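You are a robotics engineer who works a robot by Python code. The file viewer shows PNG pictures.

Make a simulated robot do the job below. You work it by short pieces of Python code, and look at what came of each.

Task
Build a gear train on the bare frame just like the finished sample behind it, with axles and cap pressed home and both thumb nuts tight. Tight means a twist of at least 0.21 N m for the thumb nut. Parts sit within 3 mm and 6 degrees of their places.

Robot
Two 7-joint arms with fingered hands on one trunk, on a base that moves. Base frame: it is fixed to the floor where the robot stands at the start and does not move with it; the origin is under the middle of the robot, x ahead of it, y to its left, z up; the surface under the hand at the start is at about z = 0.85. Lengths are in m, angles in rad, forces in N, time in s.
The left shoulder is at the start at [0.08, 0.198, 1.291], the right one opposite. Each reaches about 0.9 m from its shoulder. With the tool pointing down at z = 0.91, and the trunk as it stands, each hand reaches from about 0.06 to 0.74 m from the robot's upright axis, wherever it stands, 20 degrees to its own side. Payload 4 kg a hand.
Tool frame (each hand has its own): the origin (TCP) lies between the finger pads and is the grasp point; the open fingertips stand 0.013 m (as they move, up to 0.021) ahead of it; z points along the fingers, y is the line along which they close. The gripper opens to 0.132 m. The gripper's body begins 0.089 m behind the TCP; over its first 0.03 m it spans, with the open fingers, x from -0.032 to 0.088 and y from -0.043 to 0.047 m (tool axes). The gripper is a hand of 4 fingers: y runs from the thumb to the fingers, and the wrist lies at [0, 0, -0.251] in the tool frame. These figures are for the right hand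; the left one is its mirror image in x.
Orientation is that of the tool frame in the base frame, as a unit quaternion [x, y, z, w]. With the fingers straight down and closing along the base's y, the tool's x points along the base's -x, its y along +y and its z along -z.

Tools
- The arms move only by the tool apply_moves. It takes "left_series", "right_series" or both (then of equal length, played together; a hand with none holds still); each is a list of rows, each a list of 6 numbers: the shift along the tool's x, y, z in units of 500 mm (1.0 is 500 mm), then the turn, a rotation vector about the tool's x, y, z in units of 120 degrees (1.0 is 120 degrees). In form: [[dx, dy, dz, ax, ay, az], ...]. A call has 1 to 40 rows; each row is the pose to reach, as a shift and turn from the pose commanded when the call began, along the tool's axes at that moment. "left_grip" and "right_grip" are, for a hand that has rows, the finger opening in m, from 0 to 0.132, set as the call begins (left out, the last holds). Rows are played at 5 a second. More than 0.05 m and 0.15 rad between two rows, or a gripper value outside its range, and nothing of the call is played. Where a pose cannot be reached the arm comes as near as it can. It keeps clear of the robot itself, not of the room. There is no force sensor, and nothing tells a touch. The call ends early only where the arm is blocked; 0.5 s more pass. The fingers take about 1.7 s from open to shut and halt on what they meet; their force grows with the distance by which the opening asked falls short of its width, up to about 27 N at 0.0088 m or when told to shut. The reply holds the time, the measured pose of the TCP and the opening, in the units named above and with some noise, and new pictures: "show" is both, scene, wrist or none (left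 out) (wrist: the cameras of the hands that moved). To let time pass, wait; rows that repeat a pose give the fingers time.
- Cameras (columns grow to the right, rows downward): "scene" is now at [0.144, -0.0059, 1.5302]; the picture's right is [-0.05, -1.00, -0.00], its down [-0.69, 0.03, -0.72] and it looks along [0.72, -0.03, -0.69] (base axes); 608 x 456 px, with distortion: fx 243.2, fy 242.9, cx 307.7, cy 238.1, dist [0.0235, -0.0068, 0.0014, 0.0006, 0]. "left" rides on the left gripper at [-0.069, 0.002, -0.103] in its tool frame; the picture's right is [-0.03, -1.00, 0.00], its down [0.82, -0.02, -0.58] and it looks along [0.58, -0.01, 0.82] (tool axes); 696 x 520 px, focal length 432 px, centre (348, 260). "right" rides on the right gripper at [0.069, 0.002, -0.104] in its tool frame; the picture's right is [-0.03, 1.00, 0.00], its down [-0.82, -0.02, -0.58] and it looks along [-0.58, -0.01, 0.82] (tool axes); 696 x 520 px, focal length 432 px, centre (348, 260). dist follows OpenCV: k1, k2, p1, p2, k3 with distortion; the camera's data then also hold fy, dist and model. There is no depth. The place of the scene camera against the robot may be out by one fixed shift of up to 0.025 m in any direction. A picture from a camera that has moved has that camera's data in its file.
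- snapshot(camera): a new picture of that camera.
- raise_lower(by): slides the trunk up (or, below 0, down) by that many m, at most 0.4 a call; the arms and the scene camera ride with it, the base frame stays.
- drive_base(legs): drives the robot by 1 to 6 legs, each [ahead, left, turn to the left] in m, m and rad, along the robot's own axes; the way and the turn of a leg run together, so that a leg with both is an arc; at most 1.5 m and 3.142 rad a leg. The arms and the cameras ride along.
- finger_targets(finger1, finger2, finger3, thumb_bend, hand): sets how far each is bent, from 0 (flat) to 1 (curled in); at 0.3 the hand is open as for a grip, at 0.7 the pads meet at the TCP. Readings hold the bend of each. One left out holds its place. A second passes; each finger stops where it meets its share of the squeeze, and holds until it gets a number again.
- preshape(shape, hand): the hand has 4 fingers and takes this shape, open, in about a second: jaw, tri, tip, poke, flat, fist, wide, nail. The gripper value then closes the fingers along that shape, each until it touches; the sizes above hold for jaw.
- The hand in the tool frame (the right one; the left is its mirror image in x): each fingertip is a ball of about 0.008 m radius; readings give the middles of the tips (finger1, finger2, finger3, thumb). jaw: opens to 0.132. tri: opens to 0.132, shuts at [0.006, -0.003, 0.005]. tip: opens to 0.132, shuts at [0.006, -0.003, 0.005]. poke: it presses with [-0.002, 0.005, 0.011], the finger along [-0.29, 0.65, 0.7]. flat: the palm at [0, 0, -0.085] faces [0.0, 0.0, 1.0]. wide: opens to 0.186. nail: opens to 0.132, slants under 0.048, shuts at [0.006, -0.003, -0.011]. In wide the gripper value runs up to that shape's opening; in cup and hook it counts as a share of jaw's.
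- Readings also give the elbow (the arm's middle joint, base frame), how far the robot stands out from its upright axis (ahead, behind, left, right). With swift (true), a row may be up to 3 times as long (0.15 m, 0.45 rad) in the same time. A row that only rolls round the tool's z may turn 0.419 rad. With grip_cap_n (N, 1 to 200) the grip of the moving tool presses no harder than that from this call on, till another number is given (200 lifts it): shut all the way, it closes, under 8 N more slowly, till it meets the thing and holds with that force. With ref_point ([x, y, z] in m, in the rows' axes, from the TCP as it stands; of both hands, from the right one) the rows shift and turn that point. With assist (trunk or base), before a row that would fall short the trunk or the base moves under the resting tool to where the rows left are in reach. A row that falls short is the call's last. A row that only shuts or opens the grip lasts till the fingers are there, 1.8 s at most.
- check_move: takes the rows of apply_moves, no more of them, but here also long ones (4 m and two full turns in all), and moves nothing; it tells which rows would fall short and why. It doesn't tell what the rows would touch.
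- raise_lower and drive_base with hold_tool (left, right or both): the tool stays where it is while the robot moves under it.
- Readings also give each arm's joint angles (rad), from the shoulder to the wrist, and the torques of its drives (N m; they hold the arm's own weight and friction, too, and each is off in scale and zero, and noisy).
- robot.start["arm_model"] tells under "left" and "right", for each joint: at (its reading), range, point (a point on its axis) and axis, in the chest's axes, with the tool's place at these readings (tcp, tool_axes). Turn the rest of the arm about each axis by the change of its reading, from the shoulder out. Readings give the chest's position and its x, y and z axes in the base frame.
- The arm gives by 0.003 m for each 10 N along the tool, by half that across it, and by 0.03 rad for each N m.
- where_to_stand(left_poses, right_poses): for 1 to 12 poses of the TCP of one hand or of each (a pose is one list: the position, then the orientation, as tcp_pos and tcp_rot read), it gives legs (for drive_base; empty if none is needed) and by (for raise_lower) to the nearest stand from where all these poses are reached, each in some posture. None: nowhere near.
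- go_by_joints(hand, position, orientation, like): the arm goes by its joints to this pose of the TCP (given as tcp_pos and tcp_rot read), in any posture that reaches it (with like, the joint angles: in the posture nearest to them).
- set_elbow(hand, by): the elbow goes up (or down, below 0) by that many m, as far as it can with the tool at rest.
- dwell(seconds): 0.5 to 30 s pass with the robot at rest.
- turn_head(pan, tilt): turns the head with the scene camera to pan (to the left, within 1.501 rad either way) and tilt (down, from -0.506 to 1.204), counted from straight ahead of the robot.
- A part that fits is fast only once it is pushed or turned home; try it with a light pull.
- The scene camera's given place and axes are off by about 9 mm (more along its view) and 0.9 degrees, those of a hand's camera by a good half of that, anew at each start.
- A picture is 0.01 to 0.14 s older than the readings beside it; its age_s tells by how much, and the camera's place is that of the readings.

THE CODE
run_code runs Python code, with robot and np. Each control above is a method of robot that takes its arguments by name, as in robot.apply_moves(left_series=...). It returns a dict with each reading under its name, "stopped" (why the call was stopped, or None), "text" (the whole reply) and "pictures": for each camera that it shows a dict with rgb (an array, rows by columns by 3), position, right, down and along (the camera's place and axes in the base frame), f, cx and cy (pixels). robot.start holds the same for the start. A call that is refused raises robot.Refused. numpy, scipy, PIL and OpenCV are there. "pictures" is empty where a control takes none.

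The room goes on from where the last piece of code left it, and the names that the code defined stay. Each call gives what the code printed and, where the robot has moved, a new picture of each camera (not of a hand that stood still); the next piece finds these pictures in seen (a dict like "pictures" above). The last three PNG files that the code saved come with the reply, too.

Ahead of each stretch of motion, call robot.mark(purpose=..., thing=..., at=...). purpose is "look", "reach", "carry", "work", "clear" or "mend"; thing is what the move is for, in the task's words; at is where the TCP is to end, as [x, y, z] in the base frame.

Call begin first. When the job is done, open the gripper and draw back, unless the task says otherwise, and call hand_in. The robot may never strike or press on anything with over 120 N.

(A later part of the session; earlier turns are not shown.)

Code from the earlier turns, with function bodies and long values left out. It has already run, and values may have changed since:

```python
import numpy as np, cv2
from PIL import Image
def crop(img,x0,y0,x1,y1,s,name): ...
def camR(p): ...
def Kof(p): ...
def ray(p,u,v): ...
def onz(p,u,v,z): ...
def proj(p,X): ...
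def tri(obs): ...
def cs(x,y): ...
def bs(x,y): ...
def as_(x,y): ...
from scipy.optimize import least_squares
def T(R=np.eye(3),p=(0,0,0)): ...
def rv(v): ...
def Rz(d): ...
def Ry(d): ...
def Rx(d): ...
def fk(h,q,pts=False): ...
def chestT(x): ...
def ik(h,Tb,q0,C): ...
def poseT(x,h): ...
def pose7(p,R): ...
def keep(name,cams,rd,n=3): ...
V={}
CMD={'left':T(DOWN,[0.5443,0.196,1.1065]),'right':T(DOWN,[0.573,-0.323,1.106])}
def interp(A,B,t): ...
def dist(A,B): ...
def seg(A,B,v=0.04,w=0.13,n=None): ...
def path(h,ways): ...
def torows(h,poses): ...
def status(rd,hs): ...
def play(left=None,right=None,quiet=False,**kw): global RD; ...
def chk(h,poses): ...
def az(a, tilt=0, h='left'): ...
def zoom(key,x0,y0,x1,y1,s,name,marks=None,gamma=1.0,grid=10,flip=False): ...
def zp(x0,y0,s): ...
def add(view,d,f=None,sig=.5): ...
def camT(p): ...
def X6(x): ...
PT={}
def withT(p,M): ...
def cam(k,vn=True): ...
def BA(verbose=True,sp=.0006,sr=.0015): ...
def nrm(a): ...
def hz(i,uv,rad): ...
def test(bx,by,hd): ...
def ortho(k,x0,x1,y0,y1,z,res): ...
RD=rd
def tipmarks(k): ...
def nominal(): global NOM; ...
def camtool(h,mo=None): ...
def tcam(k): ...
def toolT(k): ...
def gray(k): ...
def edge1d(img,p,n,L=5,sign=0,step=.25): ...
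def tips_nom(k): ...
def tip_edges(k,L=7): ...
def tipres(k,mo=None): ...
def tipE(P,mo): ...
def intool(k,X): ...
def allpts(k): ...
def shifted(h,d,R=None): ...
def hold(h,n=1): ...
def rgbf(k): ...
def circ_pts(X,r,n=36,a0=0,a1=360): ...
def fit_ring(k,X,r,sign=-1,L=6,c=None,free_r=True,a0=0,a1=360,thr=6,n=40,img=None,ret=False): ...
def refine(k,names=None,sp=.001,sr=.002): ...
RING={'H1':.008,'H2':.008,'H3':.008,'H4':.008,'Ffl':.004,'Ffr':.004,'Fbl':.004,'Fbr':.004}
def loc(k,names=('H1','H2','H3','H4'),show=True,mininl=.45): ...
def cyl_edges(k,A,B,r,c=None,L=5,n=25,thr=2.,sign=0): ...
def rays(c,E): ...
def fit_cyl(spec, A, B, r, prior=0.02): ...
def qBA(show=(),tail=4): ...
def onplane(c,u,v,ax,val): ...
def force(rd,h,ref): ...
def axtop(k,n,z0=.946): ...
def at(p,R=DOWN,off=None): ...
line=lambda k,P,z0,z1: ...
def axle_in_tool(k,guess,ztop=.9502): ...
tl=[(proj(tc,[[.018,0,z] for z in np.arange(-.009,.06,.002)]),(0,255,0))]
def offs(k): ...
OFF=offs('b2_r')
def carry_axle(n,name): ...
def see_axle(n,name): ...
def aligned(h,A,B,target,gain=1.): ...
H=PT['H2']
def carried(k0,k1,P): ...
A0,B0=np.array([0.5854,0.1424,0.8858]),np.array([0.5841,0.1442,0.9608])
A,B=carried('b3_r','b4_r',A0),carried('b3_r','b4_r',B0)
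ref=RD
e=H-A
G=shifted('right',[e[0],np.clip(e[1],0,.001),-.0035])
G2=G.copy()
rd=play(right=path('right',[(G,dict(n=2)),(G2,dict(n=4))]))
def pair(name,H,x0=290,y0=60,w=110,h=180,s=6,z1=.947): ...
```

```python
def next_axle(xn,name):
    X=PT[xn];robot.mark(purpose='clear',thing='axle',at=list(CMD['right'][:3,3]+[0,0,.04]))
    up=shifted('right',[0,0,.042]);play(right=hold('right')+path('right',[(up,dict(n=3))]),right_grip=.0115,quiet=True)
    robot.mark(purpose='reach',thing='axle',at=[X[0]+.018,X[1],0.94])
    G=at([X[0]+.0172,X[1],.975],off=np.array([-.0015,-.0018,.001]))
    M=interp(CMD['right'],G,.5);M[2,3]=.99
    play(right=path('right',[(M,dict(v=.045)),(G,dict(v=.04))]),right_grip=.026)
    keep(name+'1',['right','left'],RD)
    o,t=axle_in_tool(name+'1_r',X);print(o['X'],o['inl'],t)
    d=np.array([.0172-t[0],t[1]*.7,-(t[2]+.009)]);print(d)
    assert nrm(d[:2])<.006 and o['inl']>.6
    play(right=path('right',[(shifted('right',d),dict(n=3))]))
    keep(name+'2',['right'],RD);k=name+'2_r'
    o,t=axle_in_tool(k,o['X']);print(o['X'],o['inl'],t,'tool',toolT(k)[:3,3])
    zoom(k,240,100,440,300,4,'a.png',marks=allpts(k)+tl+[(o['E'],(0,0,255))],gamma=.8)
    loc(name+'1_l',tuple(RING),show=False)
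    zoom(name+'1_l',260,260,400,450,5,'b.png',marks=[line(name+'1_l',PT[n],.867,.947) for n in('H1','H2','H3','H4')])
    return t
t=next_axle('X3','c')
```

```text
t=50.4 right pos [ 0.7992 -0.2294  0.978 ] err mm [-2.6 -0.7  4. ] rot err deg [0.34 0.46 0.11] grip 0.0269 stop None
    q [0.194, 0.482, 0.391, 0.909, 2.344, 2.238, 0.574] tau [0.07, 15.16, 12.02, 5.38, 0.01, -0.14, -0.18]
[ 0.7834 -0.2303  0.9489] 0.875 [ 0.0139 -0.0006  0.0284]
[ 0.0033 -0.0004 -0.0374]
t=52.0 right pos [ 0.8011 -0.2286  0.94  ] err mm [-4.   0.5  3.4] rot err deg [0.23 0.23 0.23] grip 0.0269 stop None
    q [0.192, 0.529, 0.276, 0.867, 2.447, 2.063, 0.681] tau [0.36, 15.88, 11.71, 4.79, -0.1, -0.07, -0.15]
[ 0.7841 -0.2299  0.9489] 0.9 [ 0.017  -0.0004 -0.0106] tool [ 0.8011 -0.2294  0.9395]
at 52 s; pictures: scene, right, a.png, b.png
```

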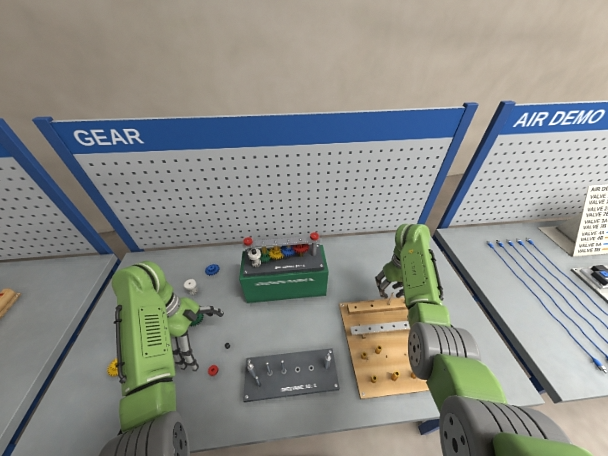

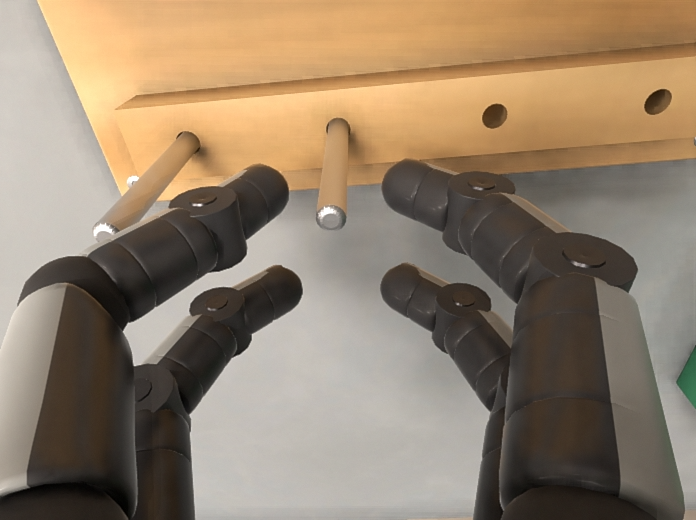

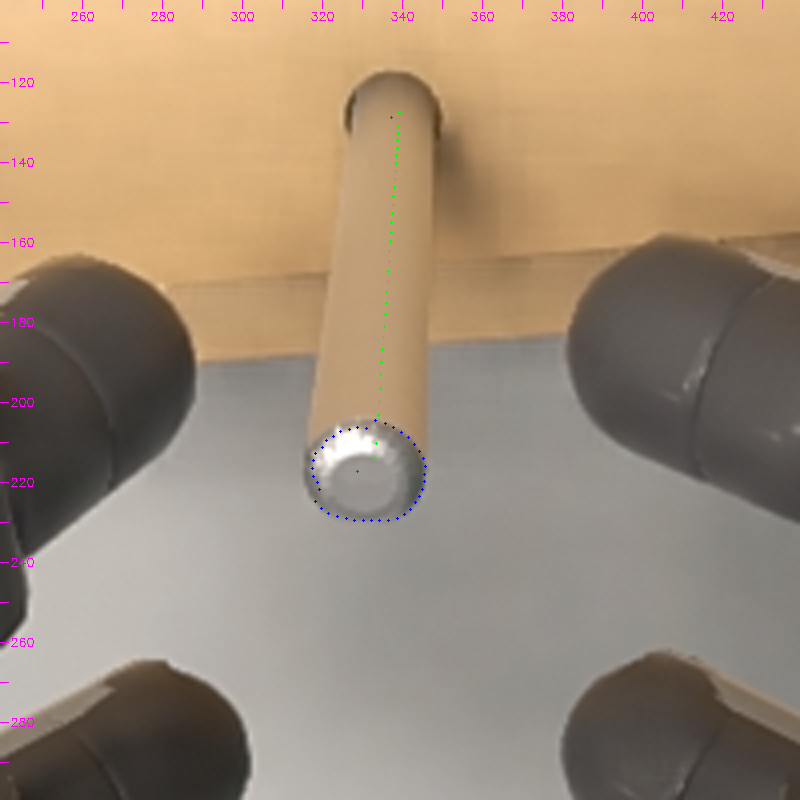

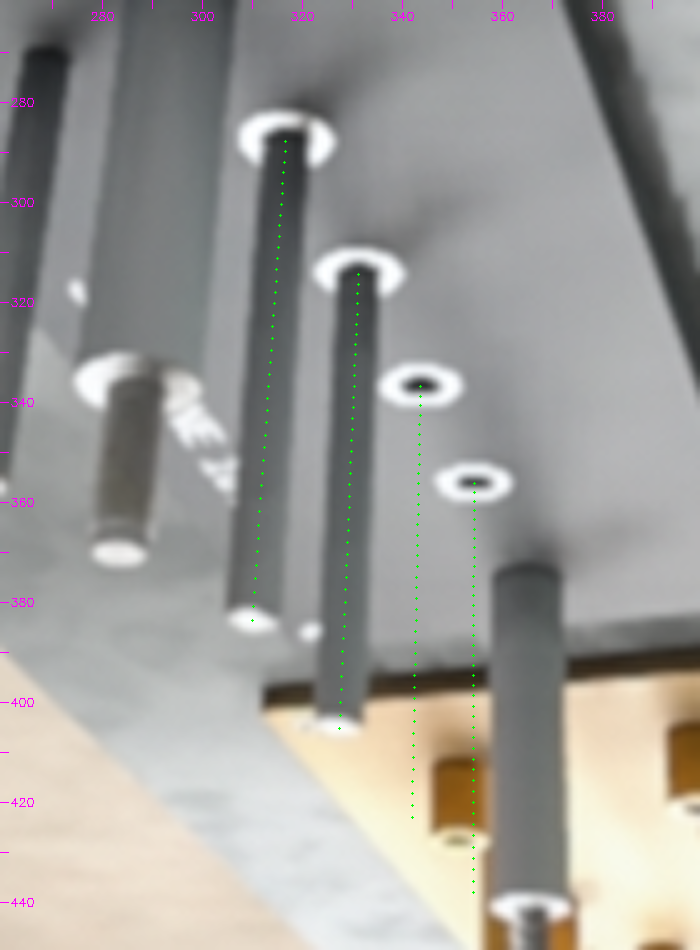

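```python
def see_axle(n,name):
    H=PT[n];keep(name,['right','left'],RD);kr,kl=name+'_r',name+'_l'
    loc(kr,('H1','H2','H3','H4'),show=False);loc(kl,tuple(RING),show=False);M=toolT(kr);print('tool',M[:3,3],'off',offs(kr))
    zt=M[2,3]+.0115;P=(M@[.018,0,-.0115,1])[:3];cr,cl=cam(kr),cam(kl)
    o=fit_ring(kr,P-[0,0,.0013],.00375,sign=0,L=10,thr=3,free_r=False);dtop=ray(cr,*o['uv'])
    A=np.r_[o['X'][:2],zt-.091];B=np.r_[o['X'][:2],zt-.0013];at_=lambda t:A+(B-A)*t
    for L in(6,3,2):
        ED={kr:cyl_edges(kr,at_(.06),at_(.6),.0038,L=L),kl:cyl_edges(kl,at_(.06),at_(.65),.00375,L=L)}
        RS=[(cam(k)['position'],rays(cam(k),E),E[:,2],r) for (k,E),r in zip(ED.items(),(.0039,.00372))]
        def f(x):
            a=np.r_[x[:2],x[4]-.0897];b=x[2:5];out=[]
            for o_,d,sg,r in RS:
                nn=np.cross(b-a,d);nn/=np.linalg.norm(nn,axis=1)[:,None];out.append(nn@(o_-a)-sg*r)
            e=np.concatenate(out)*1000;e=np.sign(e)*np.sqrt(.04*np.log1p(e**2/.04))
            return np.r_[e,np.cross(dtop,b-cr['position'])*1000*3]
        x=least_squares(f,np.r_[A[:2],B],x_scale=.001).x;A=np.r_[x[:2],x[4]-.0897];B=x[2:5]
    print('bottom err mm',(A-H)*1000,'lean',np.round(np.degrees((B-A)[:2]/.09),2),'top in tool',intool(kr,B))
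    u=proj(cl,A)[0].astype(int);ax=np.array([A+(B-A)*t for t in np.linspace(0,1,30)])
    a=zoom(kr,290,70,400,240,6,None,marks=allpts(kr)+[(ED[kr][:,:2],(0,255,0)),(o['E'],(0,0,255)),(proj(cr,ax),(255,255,0)),(proj(cr,circ_pts(A+[0,0,.0013],.00375,20)),(255,0,255))],gamma=.8)
    b=zoom(kl,u[0]-55,u[1]-60,u[0]+55,u[1]+110,6,None,marks=allpts(kl)+[(ED[kl][:,:2],(0,255,0)),(proj(cl,ax),(255,255,0))])
    Image.fromarray(np.hstack([a,b])).save('a.png');return A,B
rd=play(right=hold('right',4),right_grip=0.0);print(rd['right_fingertips'])
OFF=np.array([-.0025,.001,.003])
A,B=carry_axle('H3','c3')
```

```text
t=54.1 right pos [ 0.8011 -0.2286  0.9398] err mm [-4.   0.5  3.2] rot err deg [0.23 0.23 0.23] grip 0.0011 stop None
    q [0.192, 0.529, 0.276, 0.867, 2.447, 2.063, 0.681] tau [0.55, 16.12, 11.98, 5.04, -0.08, -0.07, -0.2]
[[0.0179, 0.0091, 0.0046], [-0.0183, 0.0047, 0.004], [-0.018, -0.005, 0.0035], [0.0185, -0.0081, 0.0055]]
t=57.8 right pos [0.6046 0.0961 0.9633] err mm [-3.5 -1.1  2.3] rot err deg [0.11 0.23 0.23] grip 0.0012 stop None
    q [-0.59, -0.049, 0.546, 1.463, 2.107, 2.567, 1.121] tau [0.31, 9.83, 10.53, 4.85, 0.05, -0.12, -0.19]
[[0.0179, 0.0091, 0.0046], [-0.0183, 0.0047, 0.004], [-0.018, -0.005, 0.0035], [0.0184, -0.0072, 0.0042]]
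tool [0.6051 0.0969 0.9644] off [-0.0031 -0.0006  0.003 ]
bottom err mm [ 2.0147 -2.5533 17.986 ] lean [0.04 1.42] top in tool [ 0.015   0.0009 -0.0101]
at 58 s; pictures: scene, right, a.png
```

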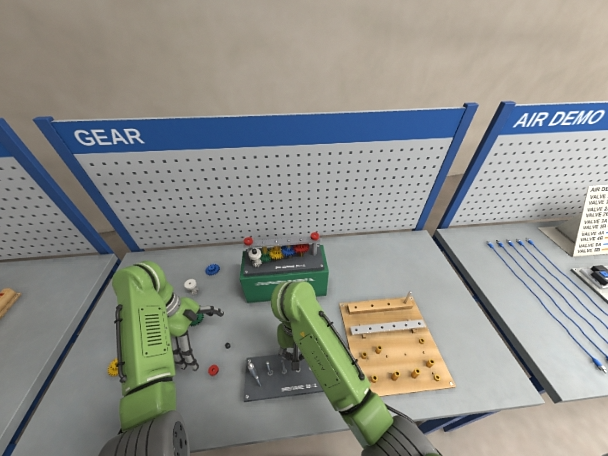

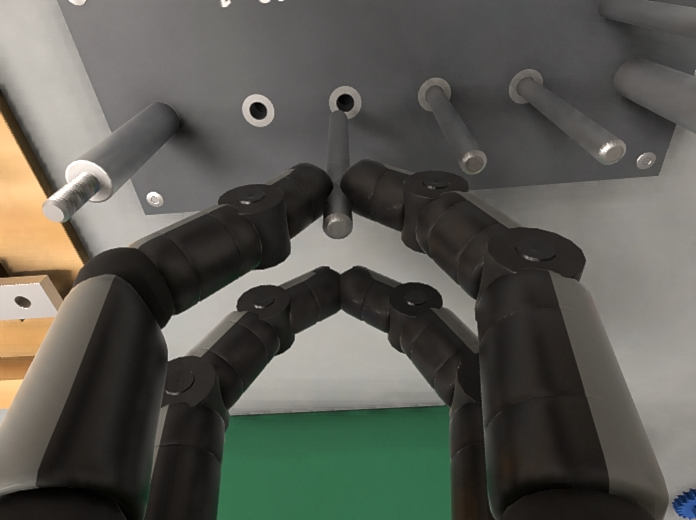

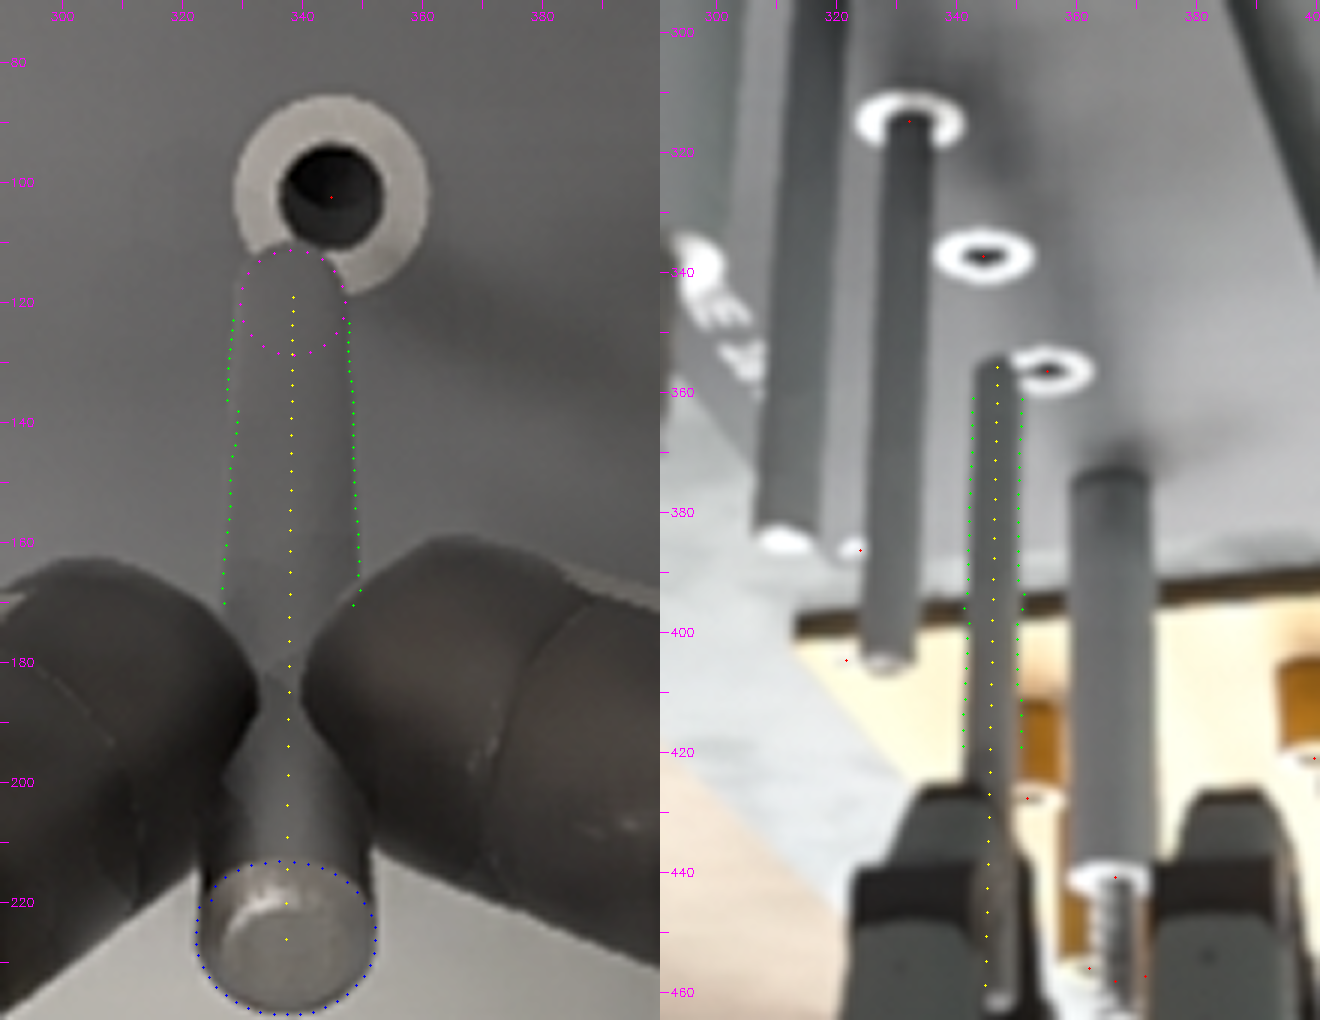

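```python
Bt,e=tri([(cam('c3_r'),337.3,226),(cam('c3_l'),347.3,460.5)]);print(Bt,e,B,intool('c3_r',Bt))
H=PT['H3'];B=(B+Bt)/2
rd=play(right=path('right',[(aligned('right',A,B,H+[0,0,.002],gain=.7),dict(n=3))]))
A,B=see_axle('H3','c4')
```

```text
[0.591  0.0975 0.9751] [array([-1.2,  4.3]), array([-1.3, -0.9])] [0.5901 0.0978 0.9745] [ 0.0141  0.0006 -0.0106]
t=59.6 right pos [0.6034 0.0976 0.9482] err mm [-2.3 -0.9  3.1] rot err deg [-0.12  0.23  0.12] grip 0.0012 stop None
    q [-0.592, -0.038, 0.476, 1.489, 2.187, 2.475, 1.197] tau [0.65, 9.18, 10.66, 4.98, -0.09, -0.08, -0.2]
tool [0.6024 0.0983 0.9476] off [-0.003  -0.0005  0.0028]
bottom err mm [-0.5326 -0.2446  1.3417] lean [-0.2   0.74] top in tool [ 0.0152  0.001  -0.0102]
at 60 s; pictures: scene, right, a.png
```

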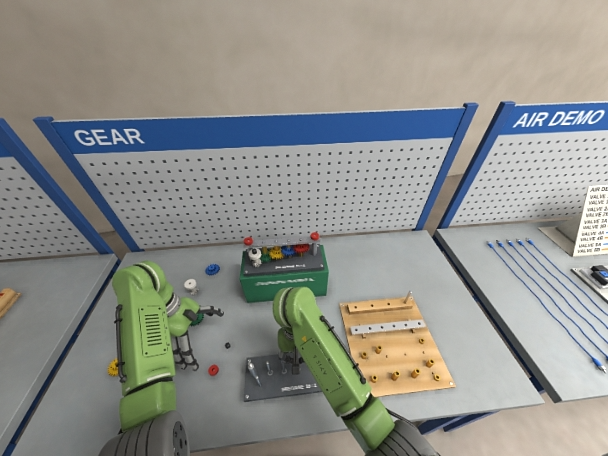

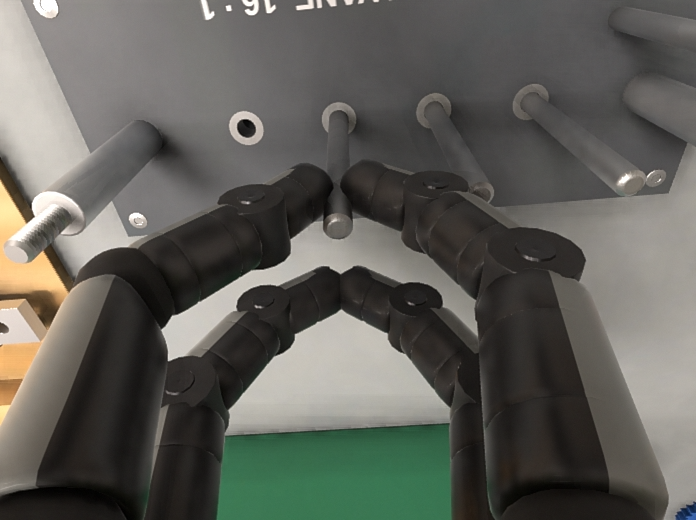

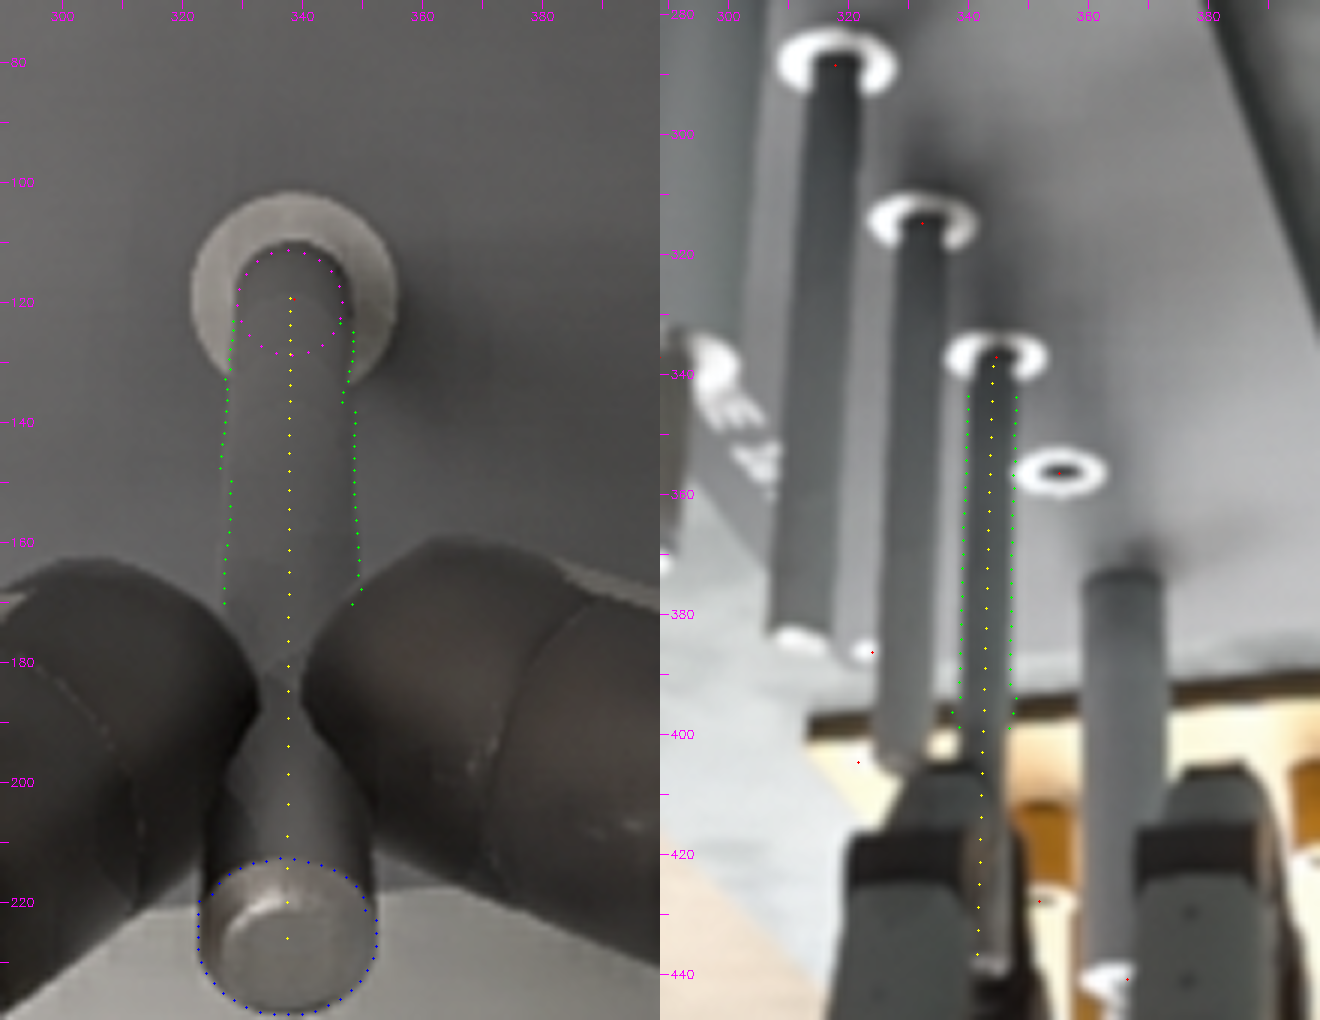

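```python
def push_axle(n,A,B,name):
    H=PT[n];robot.mark(purpose='work',thing='axle',at=[H[0]+.018,H[1],0.935])
    ref=RD;e=H-A;dz=.9468-(B[2]+.0018)
    G=shifted('right',[e[0]*.8,e[1]*.8,-.003]);G2=shifted('right',[e[0]*.8,e[1]*.8,dz])
    rd=play(right=path('right',[(G,dict(n=1)),(G2,dict(n=4))]))
    F=force(rd,'right',ref);print('dz',dz,'F',F,rd['right_fingertips'])
    keep(name,['right','left'],rd);loc(name+'_r',('H1','H2','H3','H4'),show=False);loc(name+'_l',tuple(RING),show=False);print('tool',toolT(name+'_r')[:3,3],offs(name+'_r'))
    pair(name,H,y0=70);return F
F=push_axle('H3',A,B,'c5')
```

```text
t=61.1 right pos [0.6041 0.0981 0.9345] err mm [-2.1 -0.6  2.3] rot err deg [-0.12  0.23  0.12] grip 0.0011 stop None
    q [-0.592, -0.023, 0.433, 1.484, 2.234, 2.412, 1.243] tau [0.09, 8.77, 10.11, 5.23, 0.0, -0.06, -0.16]
dz -0.012868518956941521 F [ 1.0496 -0.4363  0.1648] [[0.0179, 0.0091, 0.0046], [-0.0183, 0.0047, 0.004], [-0.018, -0.005, 0.0035], [0.0184, -0.0072, 0.0042]]
tool [0.6033 0.0988 0.9351] [-0.0025 -0.0002  0.0027]
at 61 s; pictures: scene, right, a.png
```

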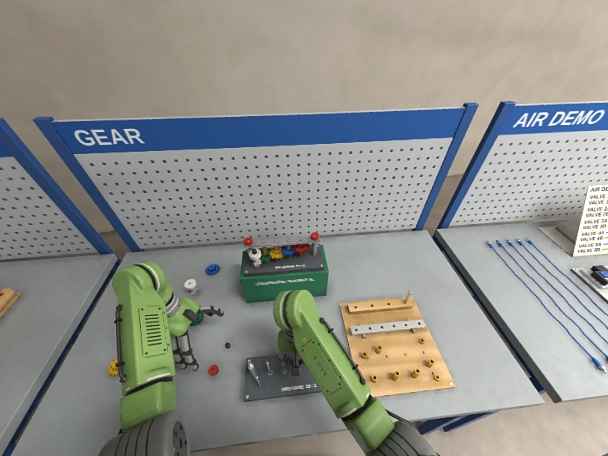

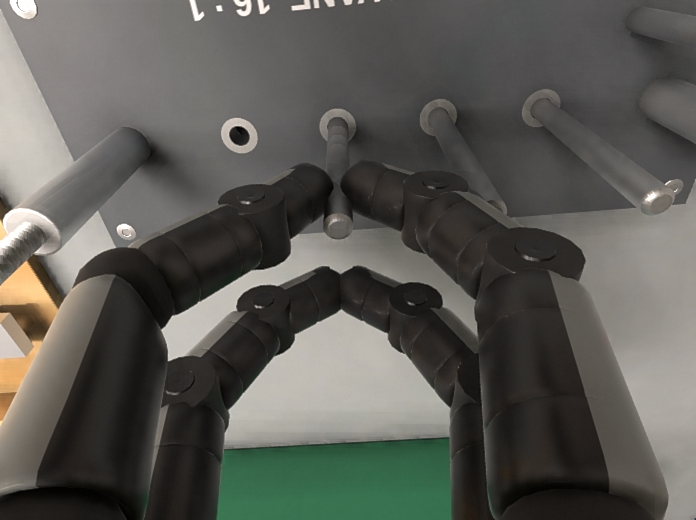

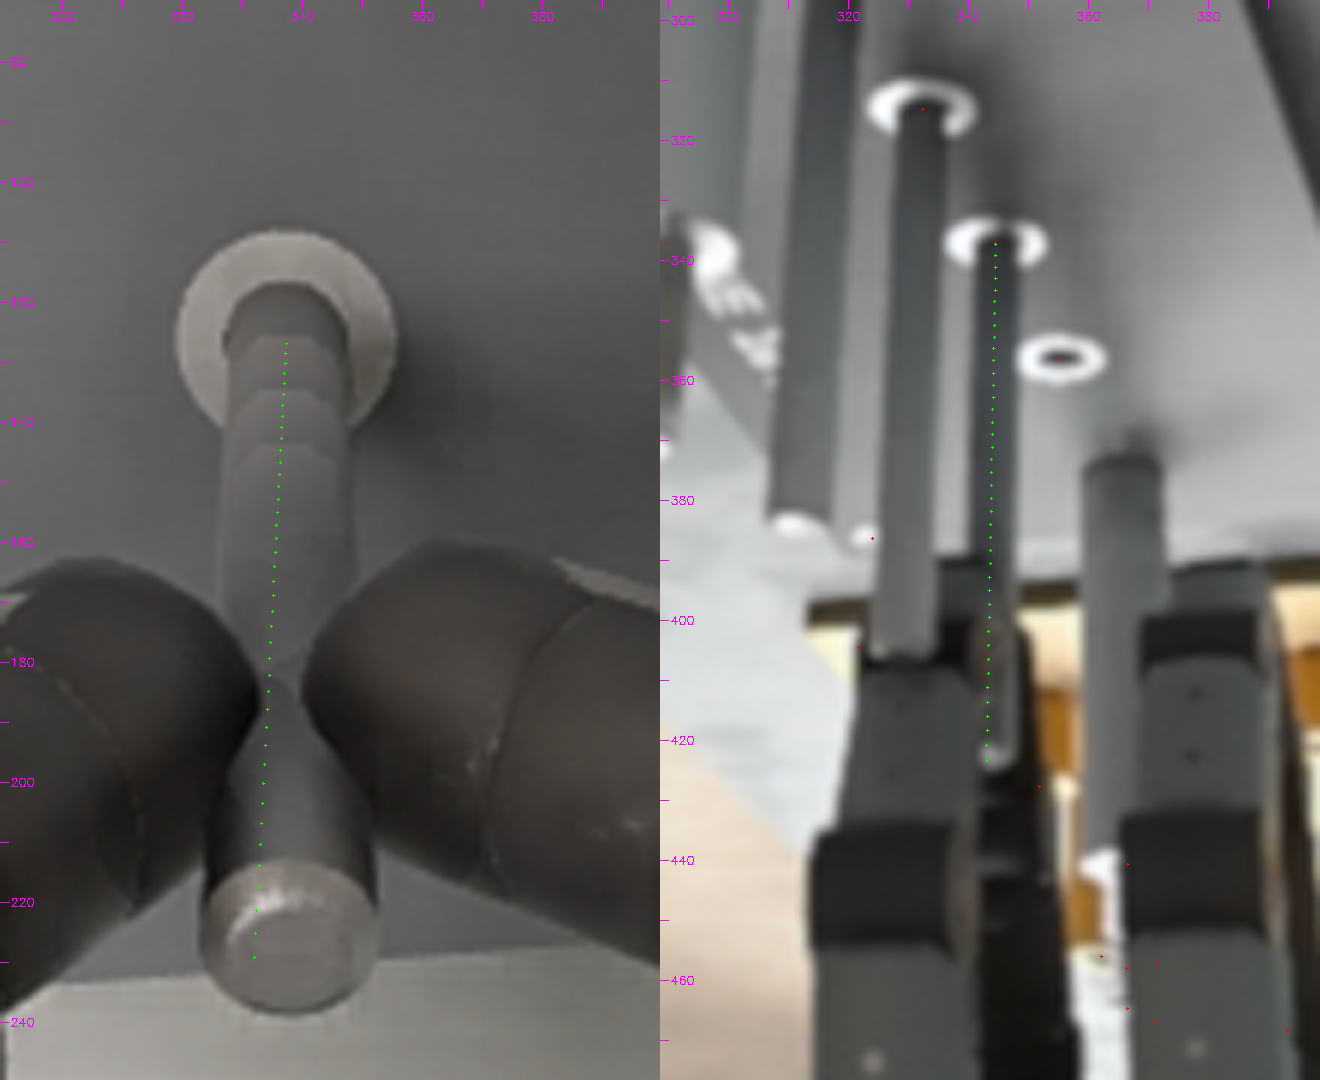

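```python
import inspect
def next_axle(xn,name):
    X=PT[xn];robot.mark(purpose='clear',thing='axle',at=list(CMD['right'][:3,3]+[0,0,.04]))
    up=shifted('right',[0,0,.042]);play(right=hold('right')+path('right',[(up,dict(n=3))]),right_grip=.0115,quiet=True)
    robot.mark(purpose='reach',thing='axle',at=[X[0]+.018,X[1],0.94])
    G=at([X[0]+.0177,X[1],.975],off=np.array([-.004,-.0005,.003]))
    M=interp(CMD['right'],G,.5);M[2,3]=.99
    play(right=path('right',[(M,dict(v=.045)),(G,dict(v=.04))]),right_grip=.026)
    keep(name+'1',['right','left'],RD)
    o,t=axle_in_tool(name+'1_r',X);print(o['X'],o['inl'],t)
    d=np.array([.0177-t[0],t[1]*.7,-(t[2]+.010)]);print(d)
    assert nrm(d[:2])<.006 and o['inl']>.6
    play(right=path('right',[(shifted('right',d),dict(n=3))]))
    keep(name+'2',['right'],RD);k=name+'2_r'
    o,t=axle_in_tool(k,o['X']);print(o['X'],o['inl'],t,'tool',toolT(k)[:3,3])
    zoom(k,240,100,440,300,4,'a.png',marks=allpts(k)+tl+[(o['E'],(0,0,255))],gamma=.8)
    loc(name+'1_l',tuple(RING),show=False)
    zoom(name+'1_l',260,260,400,450,5,'b.png',marks=[line(name+'1_l',PT[n],.867,.947) for n in('H1','H2','H3','H4')])
    return t
t=next_axle('X4','d')
```

```text
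t=65.8 right pos [ 0.8059 -0.2919  0.9738] err mm [-2.6 -2.2  1.8] rot err deg [0.23 0.11 0.34] grip 0.0237 stop None
    q [0.302, 0.607, 0.281, 0.833, 2.409, 2.135, 0.527] tau [0.41, 16.61, 12.55, 5.27, 0.08, -0.17, -0.09]
[ 0.7883 -0.2918  0.9489] 0.875 [0.017  0.0024 0.0235]
[ 0.0007  0.0017 -0.0335]
t=67.6 right pos [ 0.8067 -0.2888  0.9395] err mm [-2.5 -0.8  1. ] rot err deg [0.11 0.   0.23] grip 0.0237 stop None
    q [0.295, 0.646, 0.19, 0.791, 2.491, 1.986, 0.618] tau [0.43, 17.03, 11.74, 4.65, -0.02, -0.16, -0.16]
[ 0.7895 -0.2906  0.9489] 0.575 [ 0.0178 -0.0025 -0.0096] tool [ 0.8073 -0.288   0.9406]
at 68 s; pictures: scene, right, a.png, b.png
```

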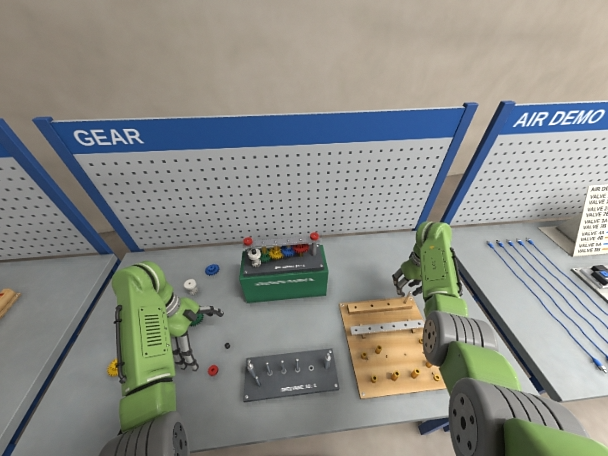

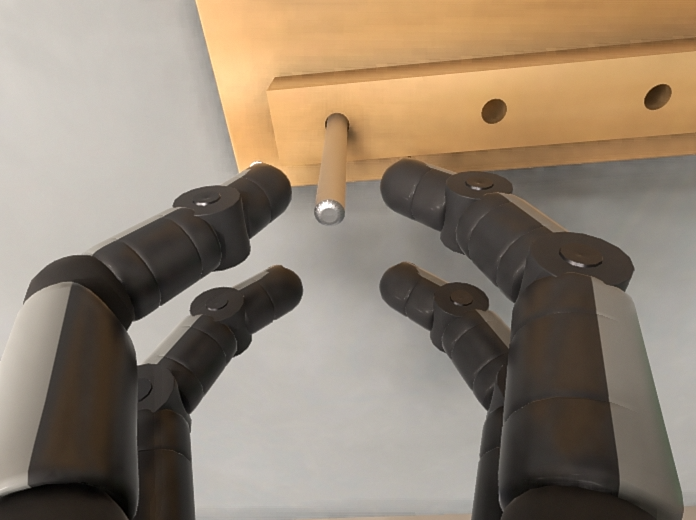

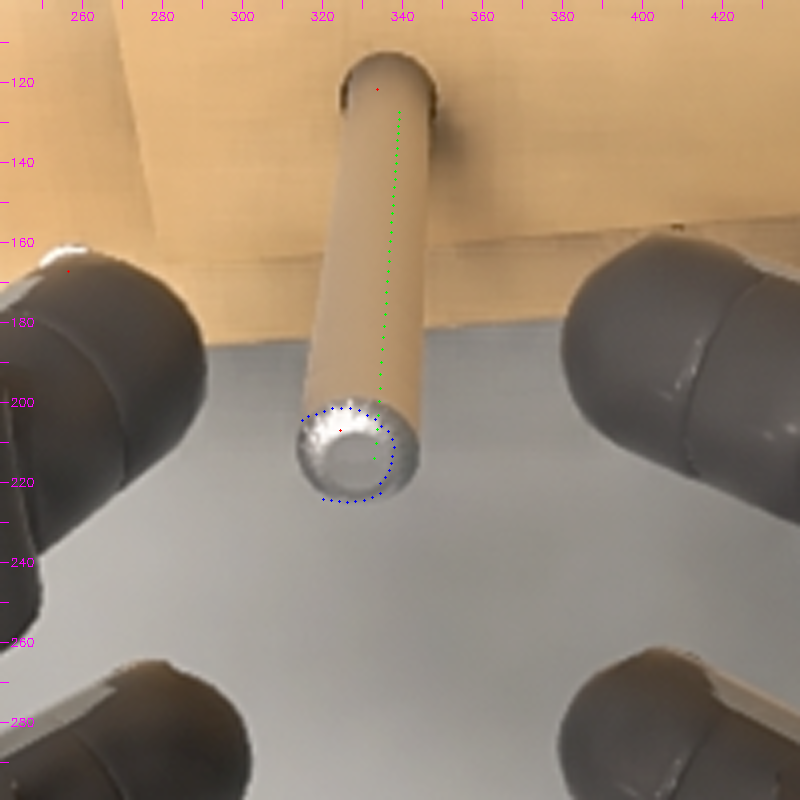

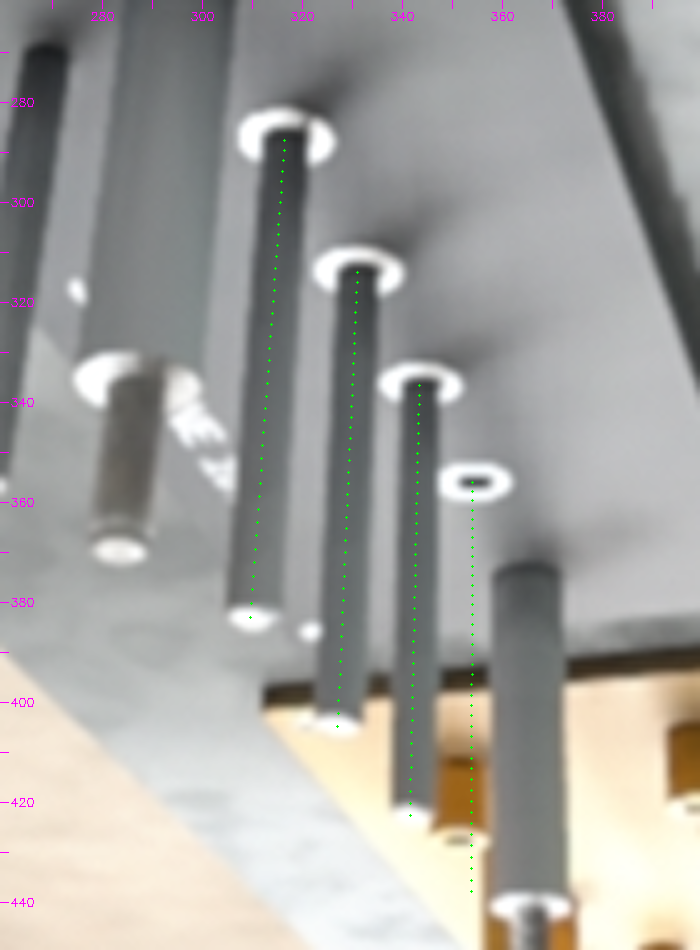

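```python
rd=play(right=[shifted('right',[0,-.0008,0])]*4,right_grip=0.0);print(rd['right_fingertips'])
OFF=np.array([-.003,-.0005,.003])
A,B=carry_axle('H4','d3')
```

```text
t=69.4 right pos [ 0.8098 -0.289   0.9405] err mm [ 0.6 -0.2  2. ] rot err deg [ 0.11 -0.11  0.23] grip 0.0 stop None
    q [0.295, 0.646, 0.192, 0.791, 2.491, 1.986, 0.616] tau [1.06, 14.95, 11.48, 4.47, -0.56, 0.34, -0.2]
[[0.018, 0.0042, 0.0043], [-0.018, 0.0026, 0.003], [-0.0184, -0.0063, 0.004], [0.0195, -0.0014, 0.0025]]
t=74.0 right pos [0.6101 0.0569 0.9651] err mm [-1.  -0.9  4.1] rot err deg [0.   0.23 0.23] grip 0.0 stop None
    q [-0.501, -0.106, 0.559, 1.524, 2.075, 2.604, 1.002] tau [1.15, 9.04, 10.25, 5.04, -0.05, -0.08, -0.17]
[[0.0177, 0.005, 0.0039], [-0.018, 0.0026, 0.003], [-0.0177, -0.0073, 0.0039], [0.0181, -0.002, 0.0037]]
tool [0.6084 0.0579 0.9647] off [-0.0021 -0.0003  0.0039]
Traceback (most recent call last):
  File "code44", line 4, in <module>
    A,B=carry_axle('H4','d3')
        ~~~~~~~~~~^^^^^^^^^^^
  File "code36", line 15, in carry_axle
    return see_axle(n,name)
  File "code40", line 6, in see_axle
    o=fit_ring(kr,P-[0,0,.0013],.00375,sign=0,L=10,thr=3,free_r=False);dtop=ray(cr,*o['uv'])
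                                                                                    ~^^^^^^
TypeError: 'NoneType' object is not subscriptable
at 74 s; pictures: scene, right
```

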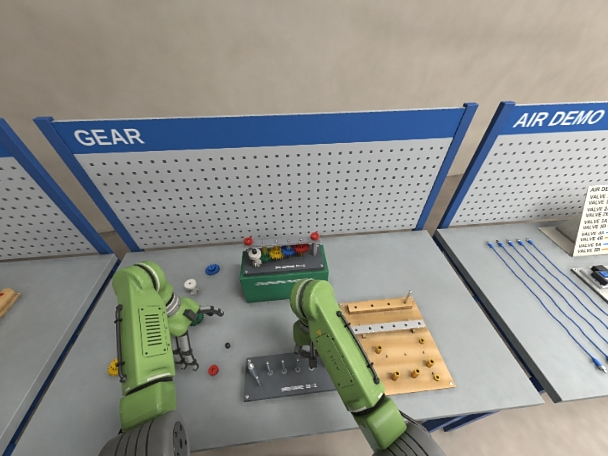

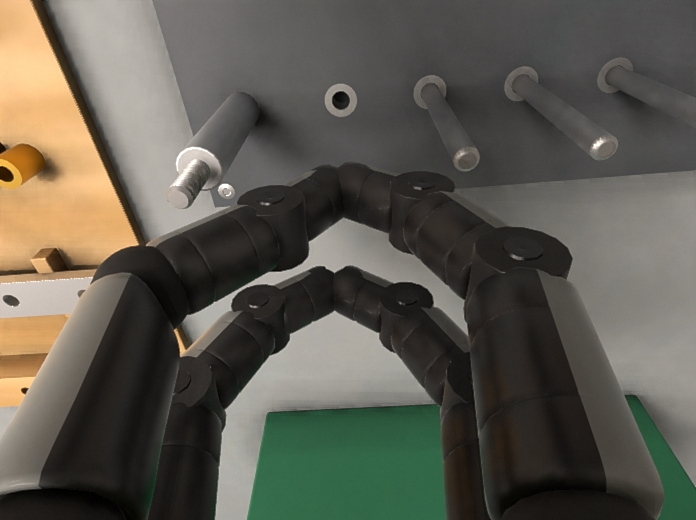

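```python
OFF=np.array([-.0022,-.0004,.0035])
def press_axle(n,name,depth=.0135,lift=True):
    H=PT[n];tp=np.array(RD['right_fingertips']);yc=(tp[0,1]+tp[3,1])/2*.6
    robot.mark(purpose='work',thing='axle',at=[H[0]+.018,H[1],0.957])
    play(right=path('right',[(at([H[0]+.018,H[1]-yc,.9655]),dict(v=.03))]),quiet=True)
    keep(name,['right'],RD,n=2);loc(name+'_r',('H1','H2','H3','H4'),show=False);t=intool(name+'_r',np.r_[H[:2],.947]);print('top in tool',t)
    ref=RD;d=np.array([.018-t[0],t[1]-yc,-(t[2]-.011)-depth]);assert nrm(d[:2])<.004
    A=shifted('right',[d[0],d[1],-.004]);B=shifted('right',d)
    rd=play(right=path('right',[(A,dict(n=1)),(B,dict(n=3))]));print('F',force(rd,'right',ref),rd['right_fingertips'])
    keep(name+'p',['right'],RD,n=1);loc(name+'p_r',('H1','H2','H3','H4'),show=False);print('pressed: top in tool',intool(name+'p_r',np.r_[H[:2],.947]))
    return A
A=press_axle('H3','e3')
pp=path('right',[(shifted('right',[0,0,.022]),dict(n=2))])
```

```text
top in tool [ 0.0167 -0.0002  0.0183]
t=76.2 right pos [0.6074 0.0988 0.958 ] err mm [-2.2  2.2 16.8] rot err deg [0.57 0.34 0.11] grip 0.0 stop None
    q [-0.583, 0.005, 0.463, 1.475, 2.143, 2.534, 1.143] tau [1.11, 0.16, 0.0, -3.79, -0.75, -1.16, -0.2]
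F [-8.8745 -5.4502 34.083 ] [[0.0177, 0.0027, 0.0023], [-0.0176, 0.0029, 0.0051], [-0.0177, -0.0069, 0.0055], [0.0182, -0.0039, 0.0031]]
pressed: top in tool [ 0.0191 -0.0012  0.0112]
at 76 s; pictures: scene, right
```

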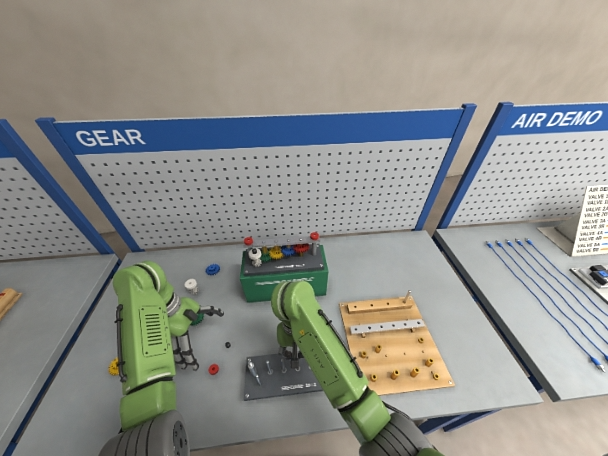

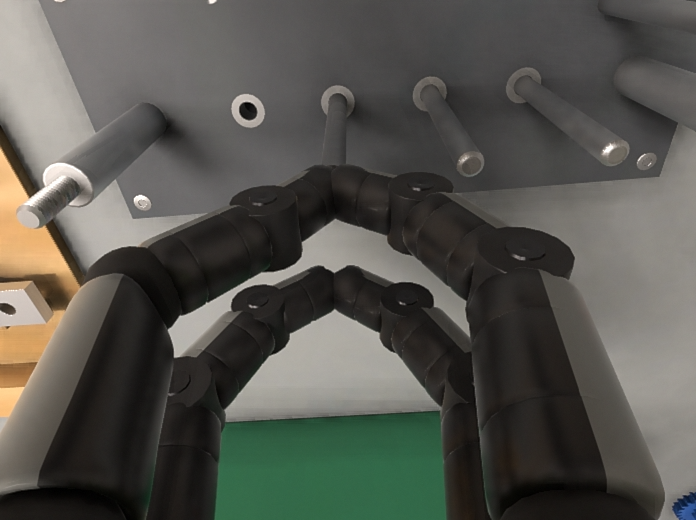

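```python
def press_axle(n,name,depth=.012,pre=None):
    H=PT[n];tp=np.array(RD['right_fingertips']);yc=(tp[0,1]+tp[3,1])/2*.6
    robot.mark(purpose='work',thing='axle',at=[H[0]+.018,H[1],0.957])
    play(right=path('right',(pre or [])+[(at([H[0]+.018,H[1]-yc,.9655]),dict(v=.03))]),quiet=True)
    keep(name,['right'],RD,n=2);loc(name+'_r',('H1','H2','H3','H4'),show=False);t=intool(name+'_r',np.r_[H[:2],.947]);print('top in tool',t)
    ref=RD;d=np.array([.0175-t[0],t[1]-yc,-(t[2]-.011)-depth]);assert nrm(d[:2])<.005
    A=shifted('right',[d[0],d[1],-.004]);B=shifted('right',d)
    rd=play(right=path('right',[(A,dict(n=1)),(B,dict(n=3))]));print('F',force(rd,'right',ref),rd['right_fingertips'])
    keep(name+'p',['right'],RD,n=1);loc(name+'p_r',('H1','H2','H3','H4'),show=False);print('pressed: top in tool',intool(name+'p_r',np.r_[H[:2],.947]))
press_axle('H2','e2',pre=[(shifted('right',[0,0,.027]),dict(n=2))])
X=PT['X4'];robot.mark(purpose='mend',thing='axle',at=[X[0]+.018,X[1],0.94])
G=at([X[0]+.0175,X[1],.972],off=np.array([-.002,-.001,.002]))
up=shifted('right',[0,0,.042]);M=interp(up,G,.5);M[2,3]=.99
play(right=path('right',[(up,dict(n=2))]),quiet=True)
play(right=path('right',[(M,dict(v=.045)),(G,dict(v=.04))]),right_grip=.026)
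keep('d4',['right','left'],RD)
zoom('d4_r',220,40,500,240,5,'a.png',marks=allpts('d4_r')+tl,gamma=.8)
loc('d4_l',tuple(RING),show=False)
zoom('d4_l',260,260,400,450,5,'b.png',marks=[line('d4_l',PT[n],.867,.947) for n in('H1','H2','H3','H4')])
```

```text
top in tool [ 0.0183 -0.0011  0.0177]
t=78.9 right pos [0.6037 0.1385 0.9581] err mm [-1.2 -0.5 14.8] rot err deg [0.46 0.23 0.23] grip 0.0 stop None
    q [-0.67, 0.093, 0.407, 1.429, 2.164, 2.501, 1.255] tau [0.29, 3.19, 2.37, -1.5, -0.27, -0.79, -0.18]
F [-6.1864 -5.4248 26.5666] [[0.0185, 0.005, 0.005], [-0.0178, 0.0035, 0.0051], [-0.0179, -0.0081, 0.0053], [0.018, -0.0043, 0.0019]]
pressed: top in tool [ 0.0179 -0.0005  0.0105]
t=83.3 right pos [ 0.8044 -0.2876  0.9735] err mm [-1.9  1.6  3.5] rot err deg [0.   0.11 0.23] grip 0.0262 stop None
    q [0.295, 0.606, 0.262, 0.864, 2.395, 2.152, 0.527] tau [0.15, 17.01, 12.03, 4.78, 0.03, -0.15, -0.16]
at 83 s; pictures: scene, right, a.png, b.png
```

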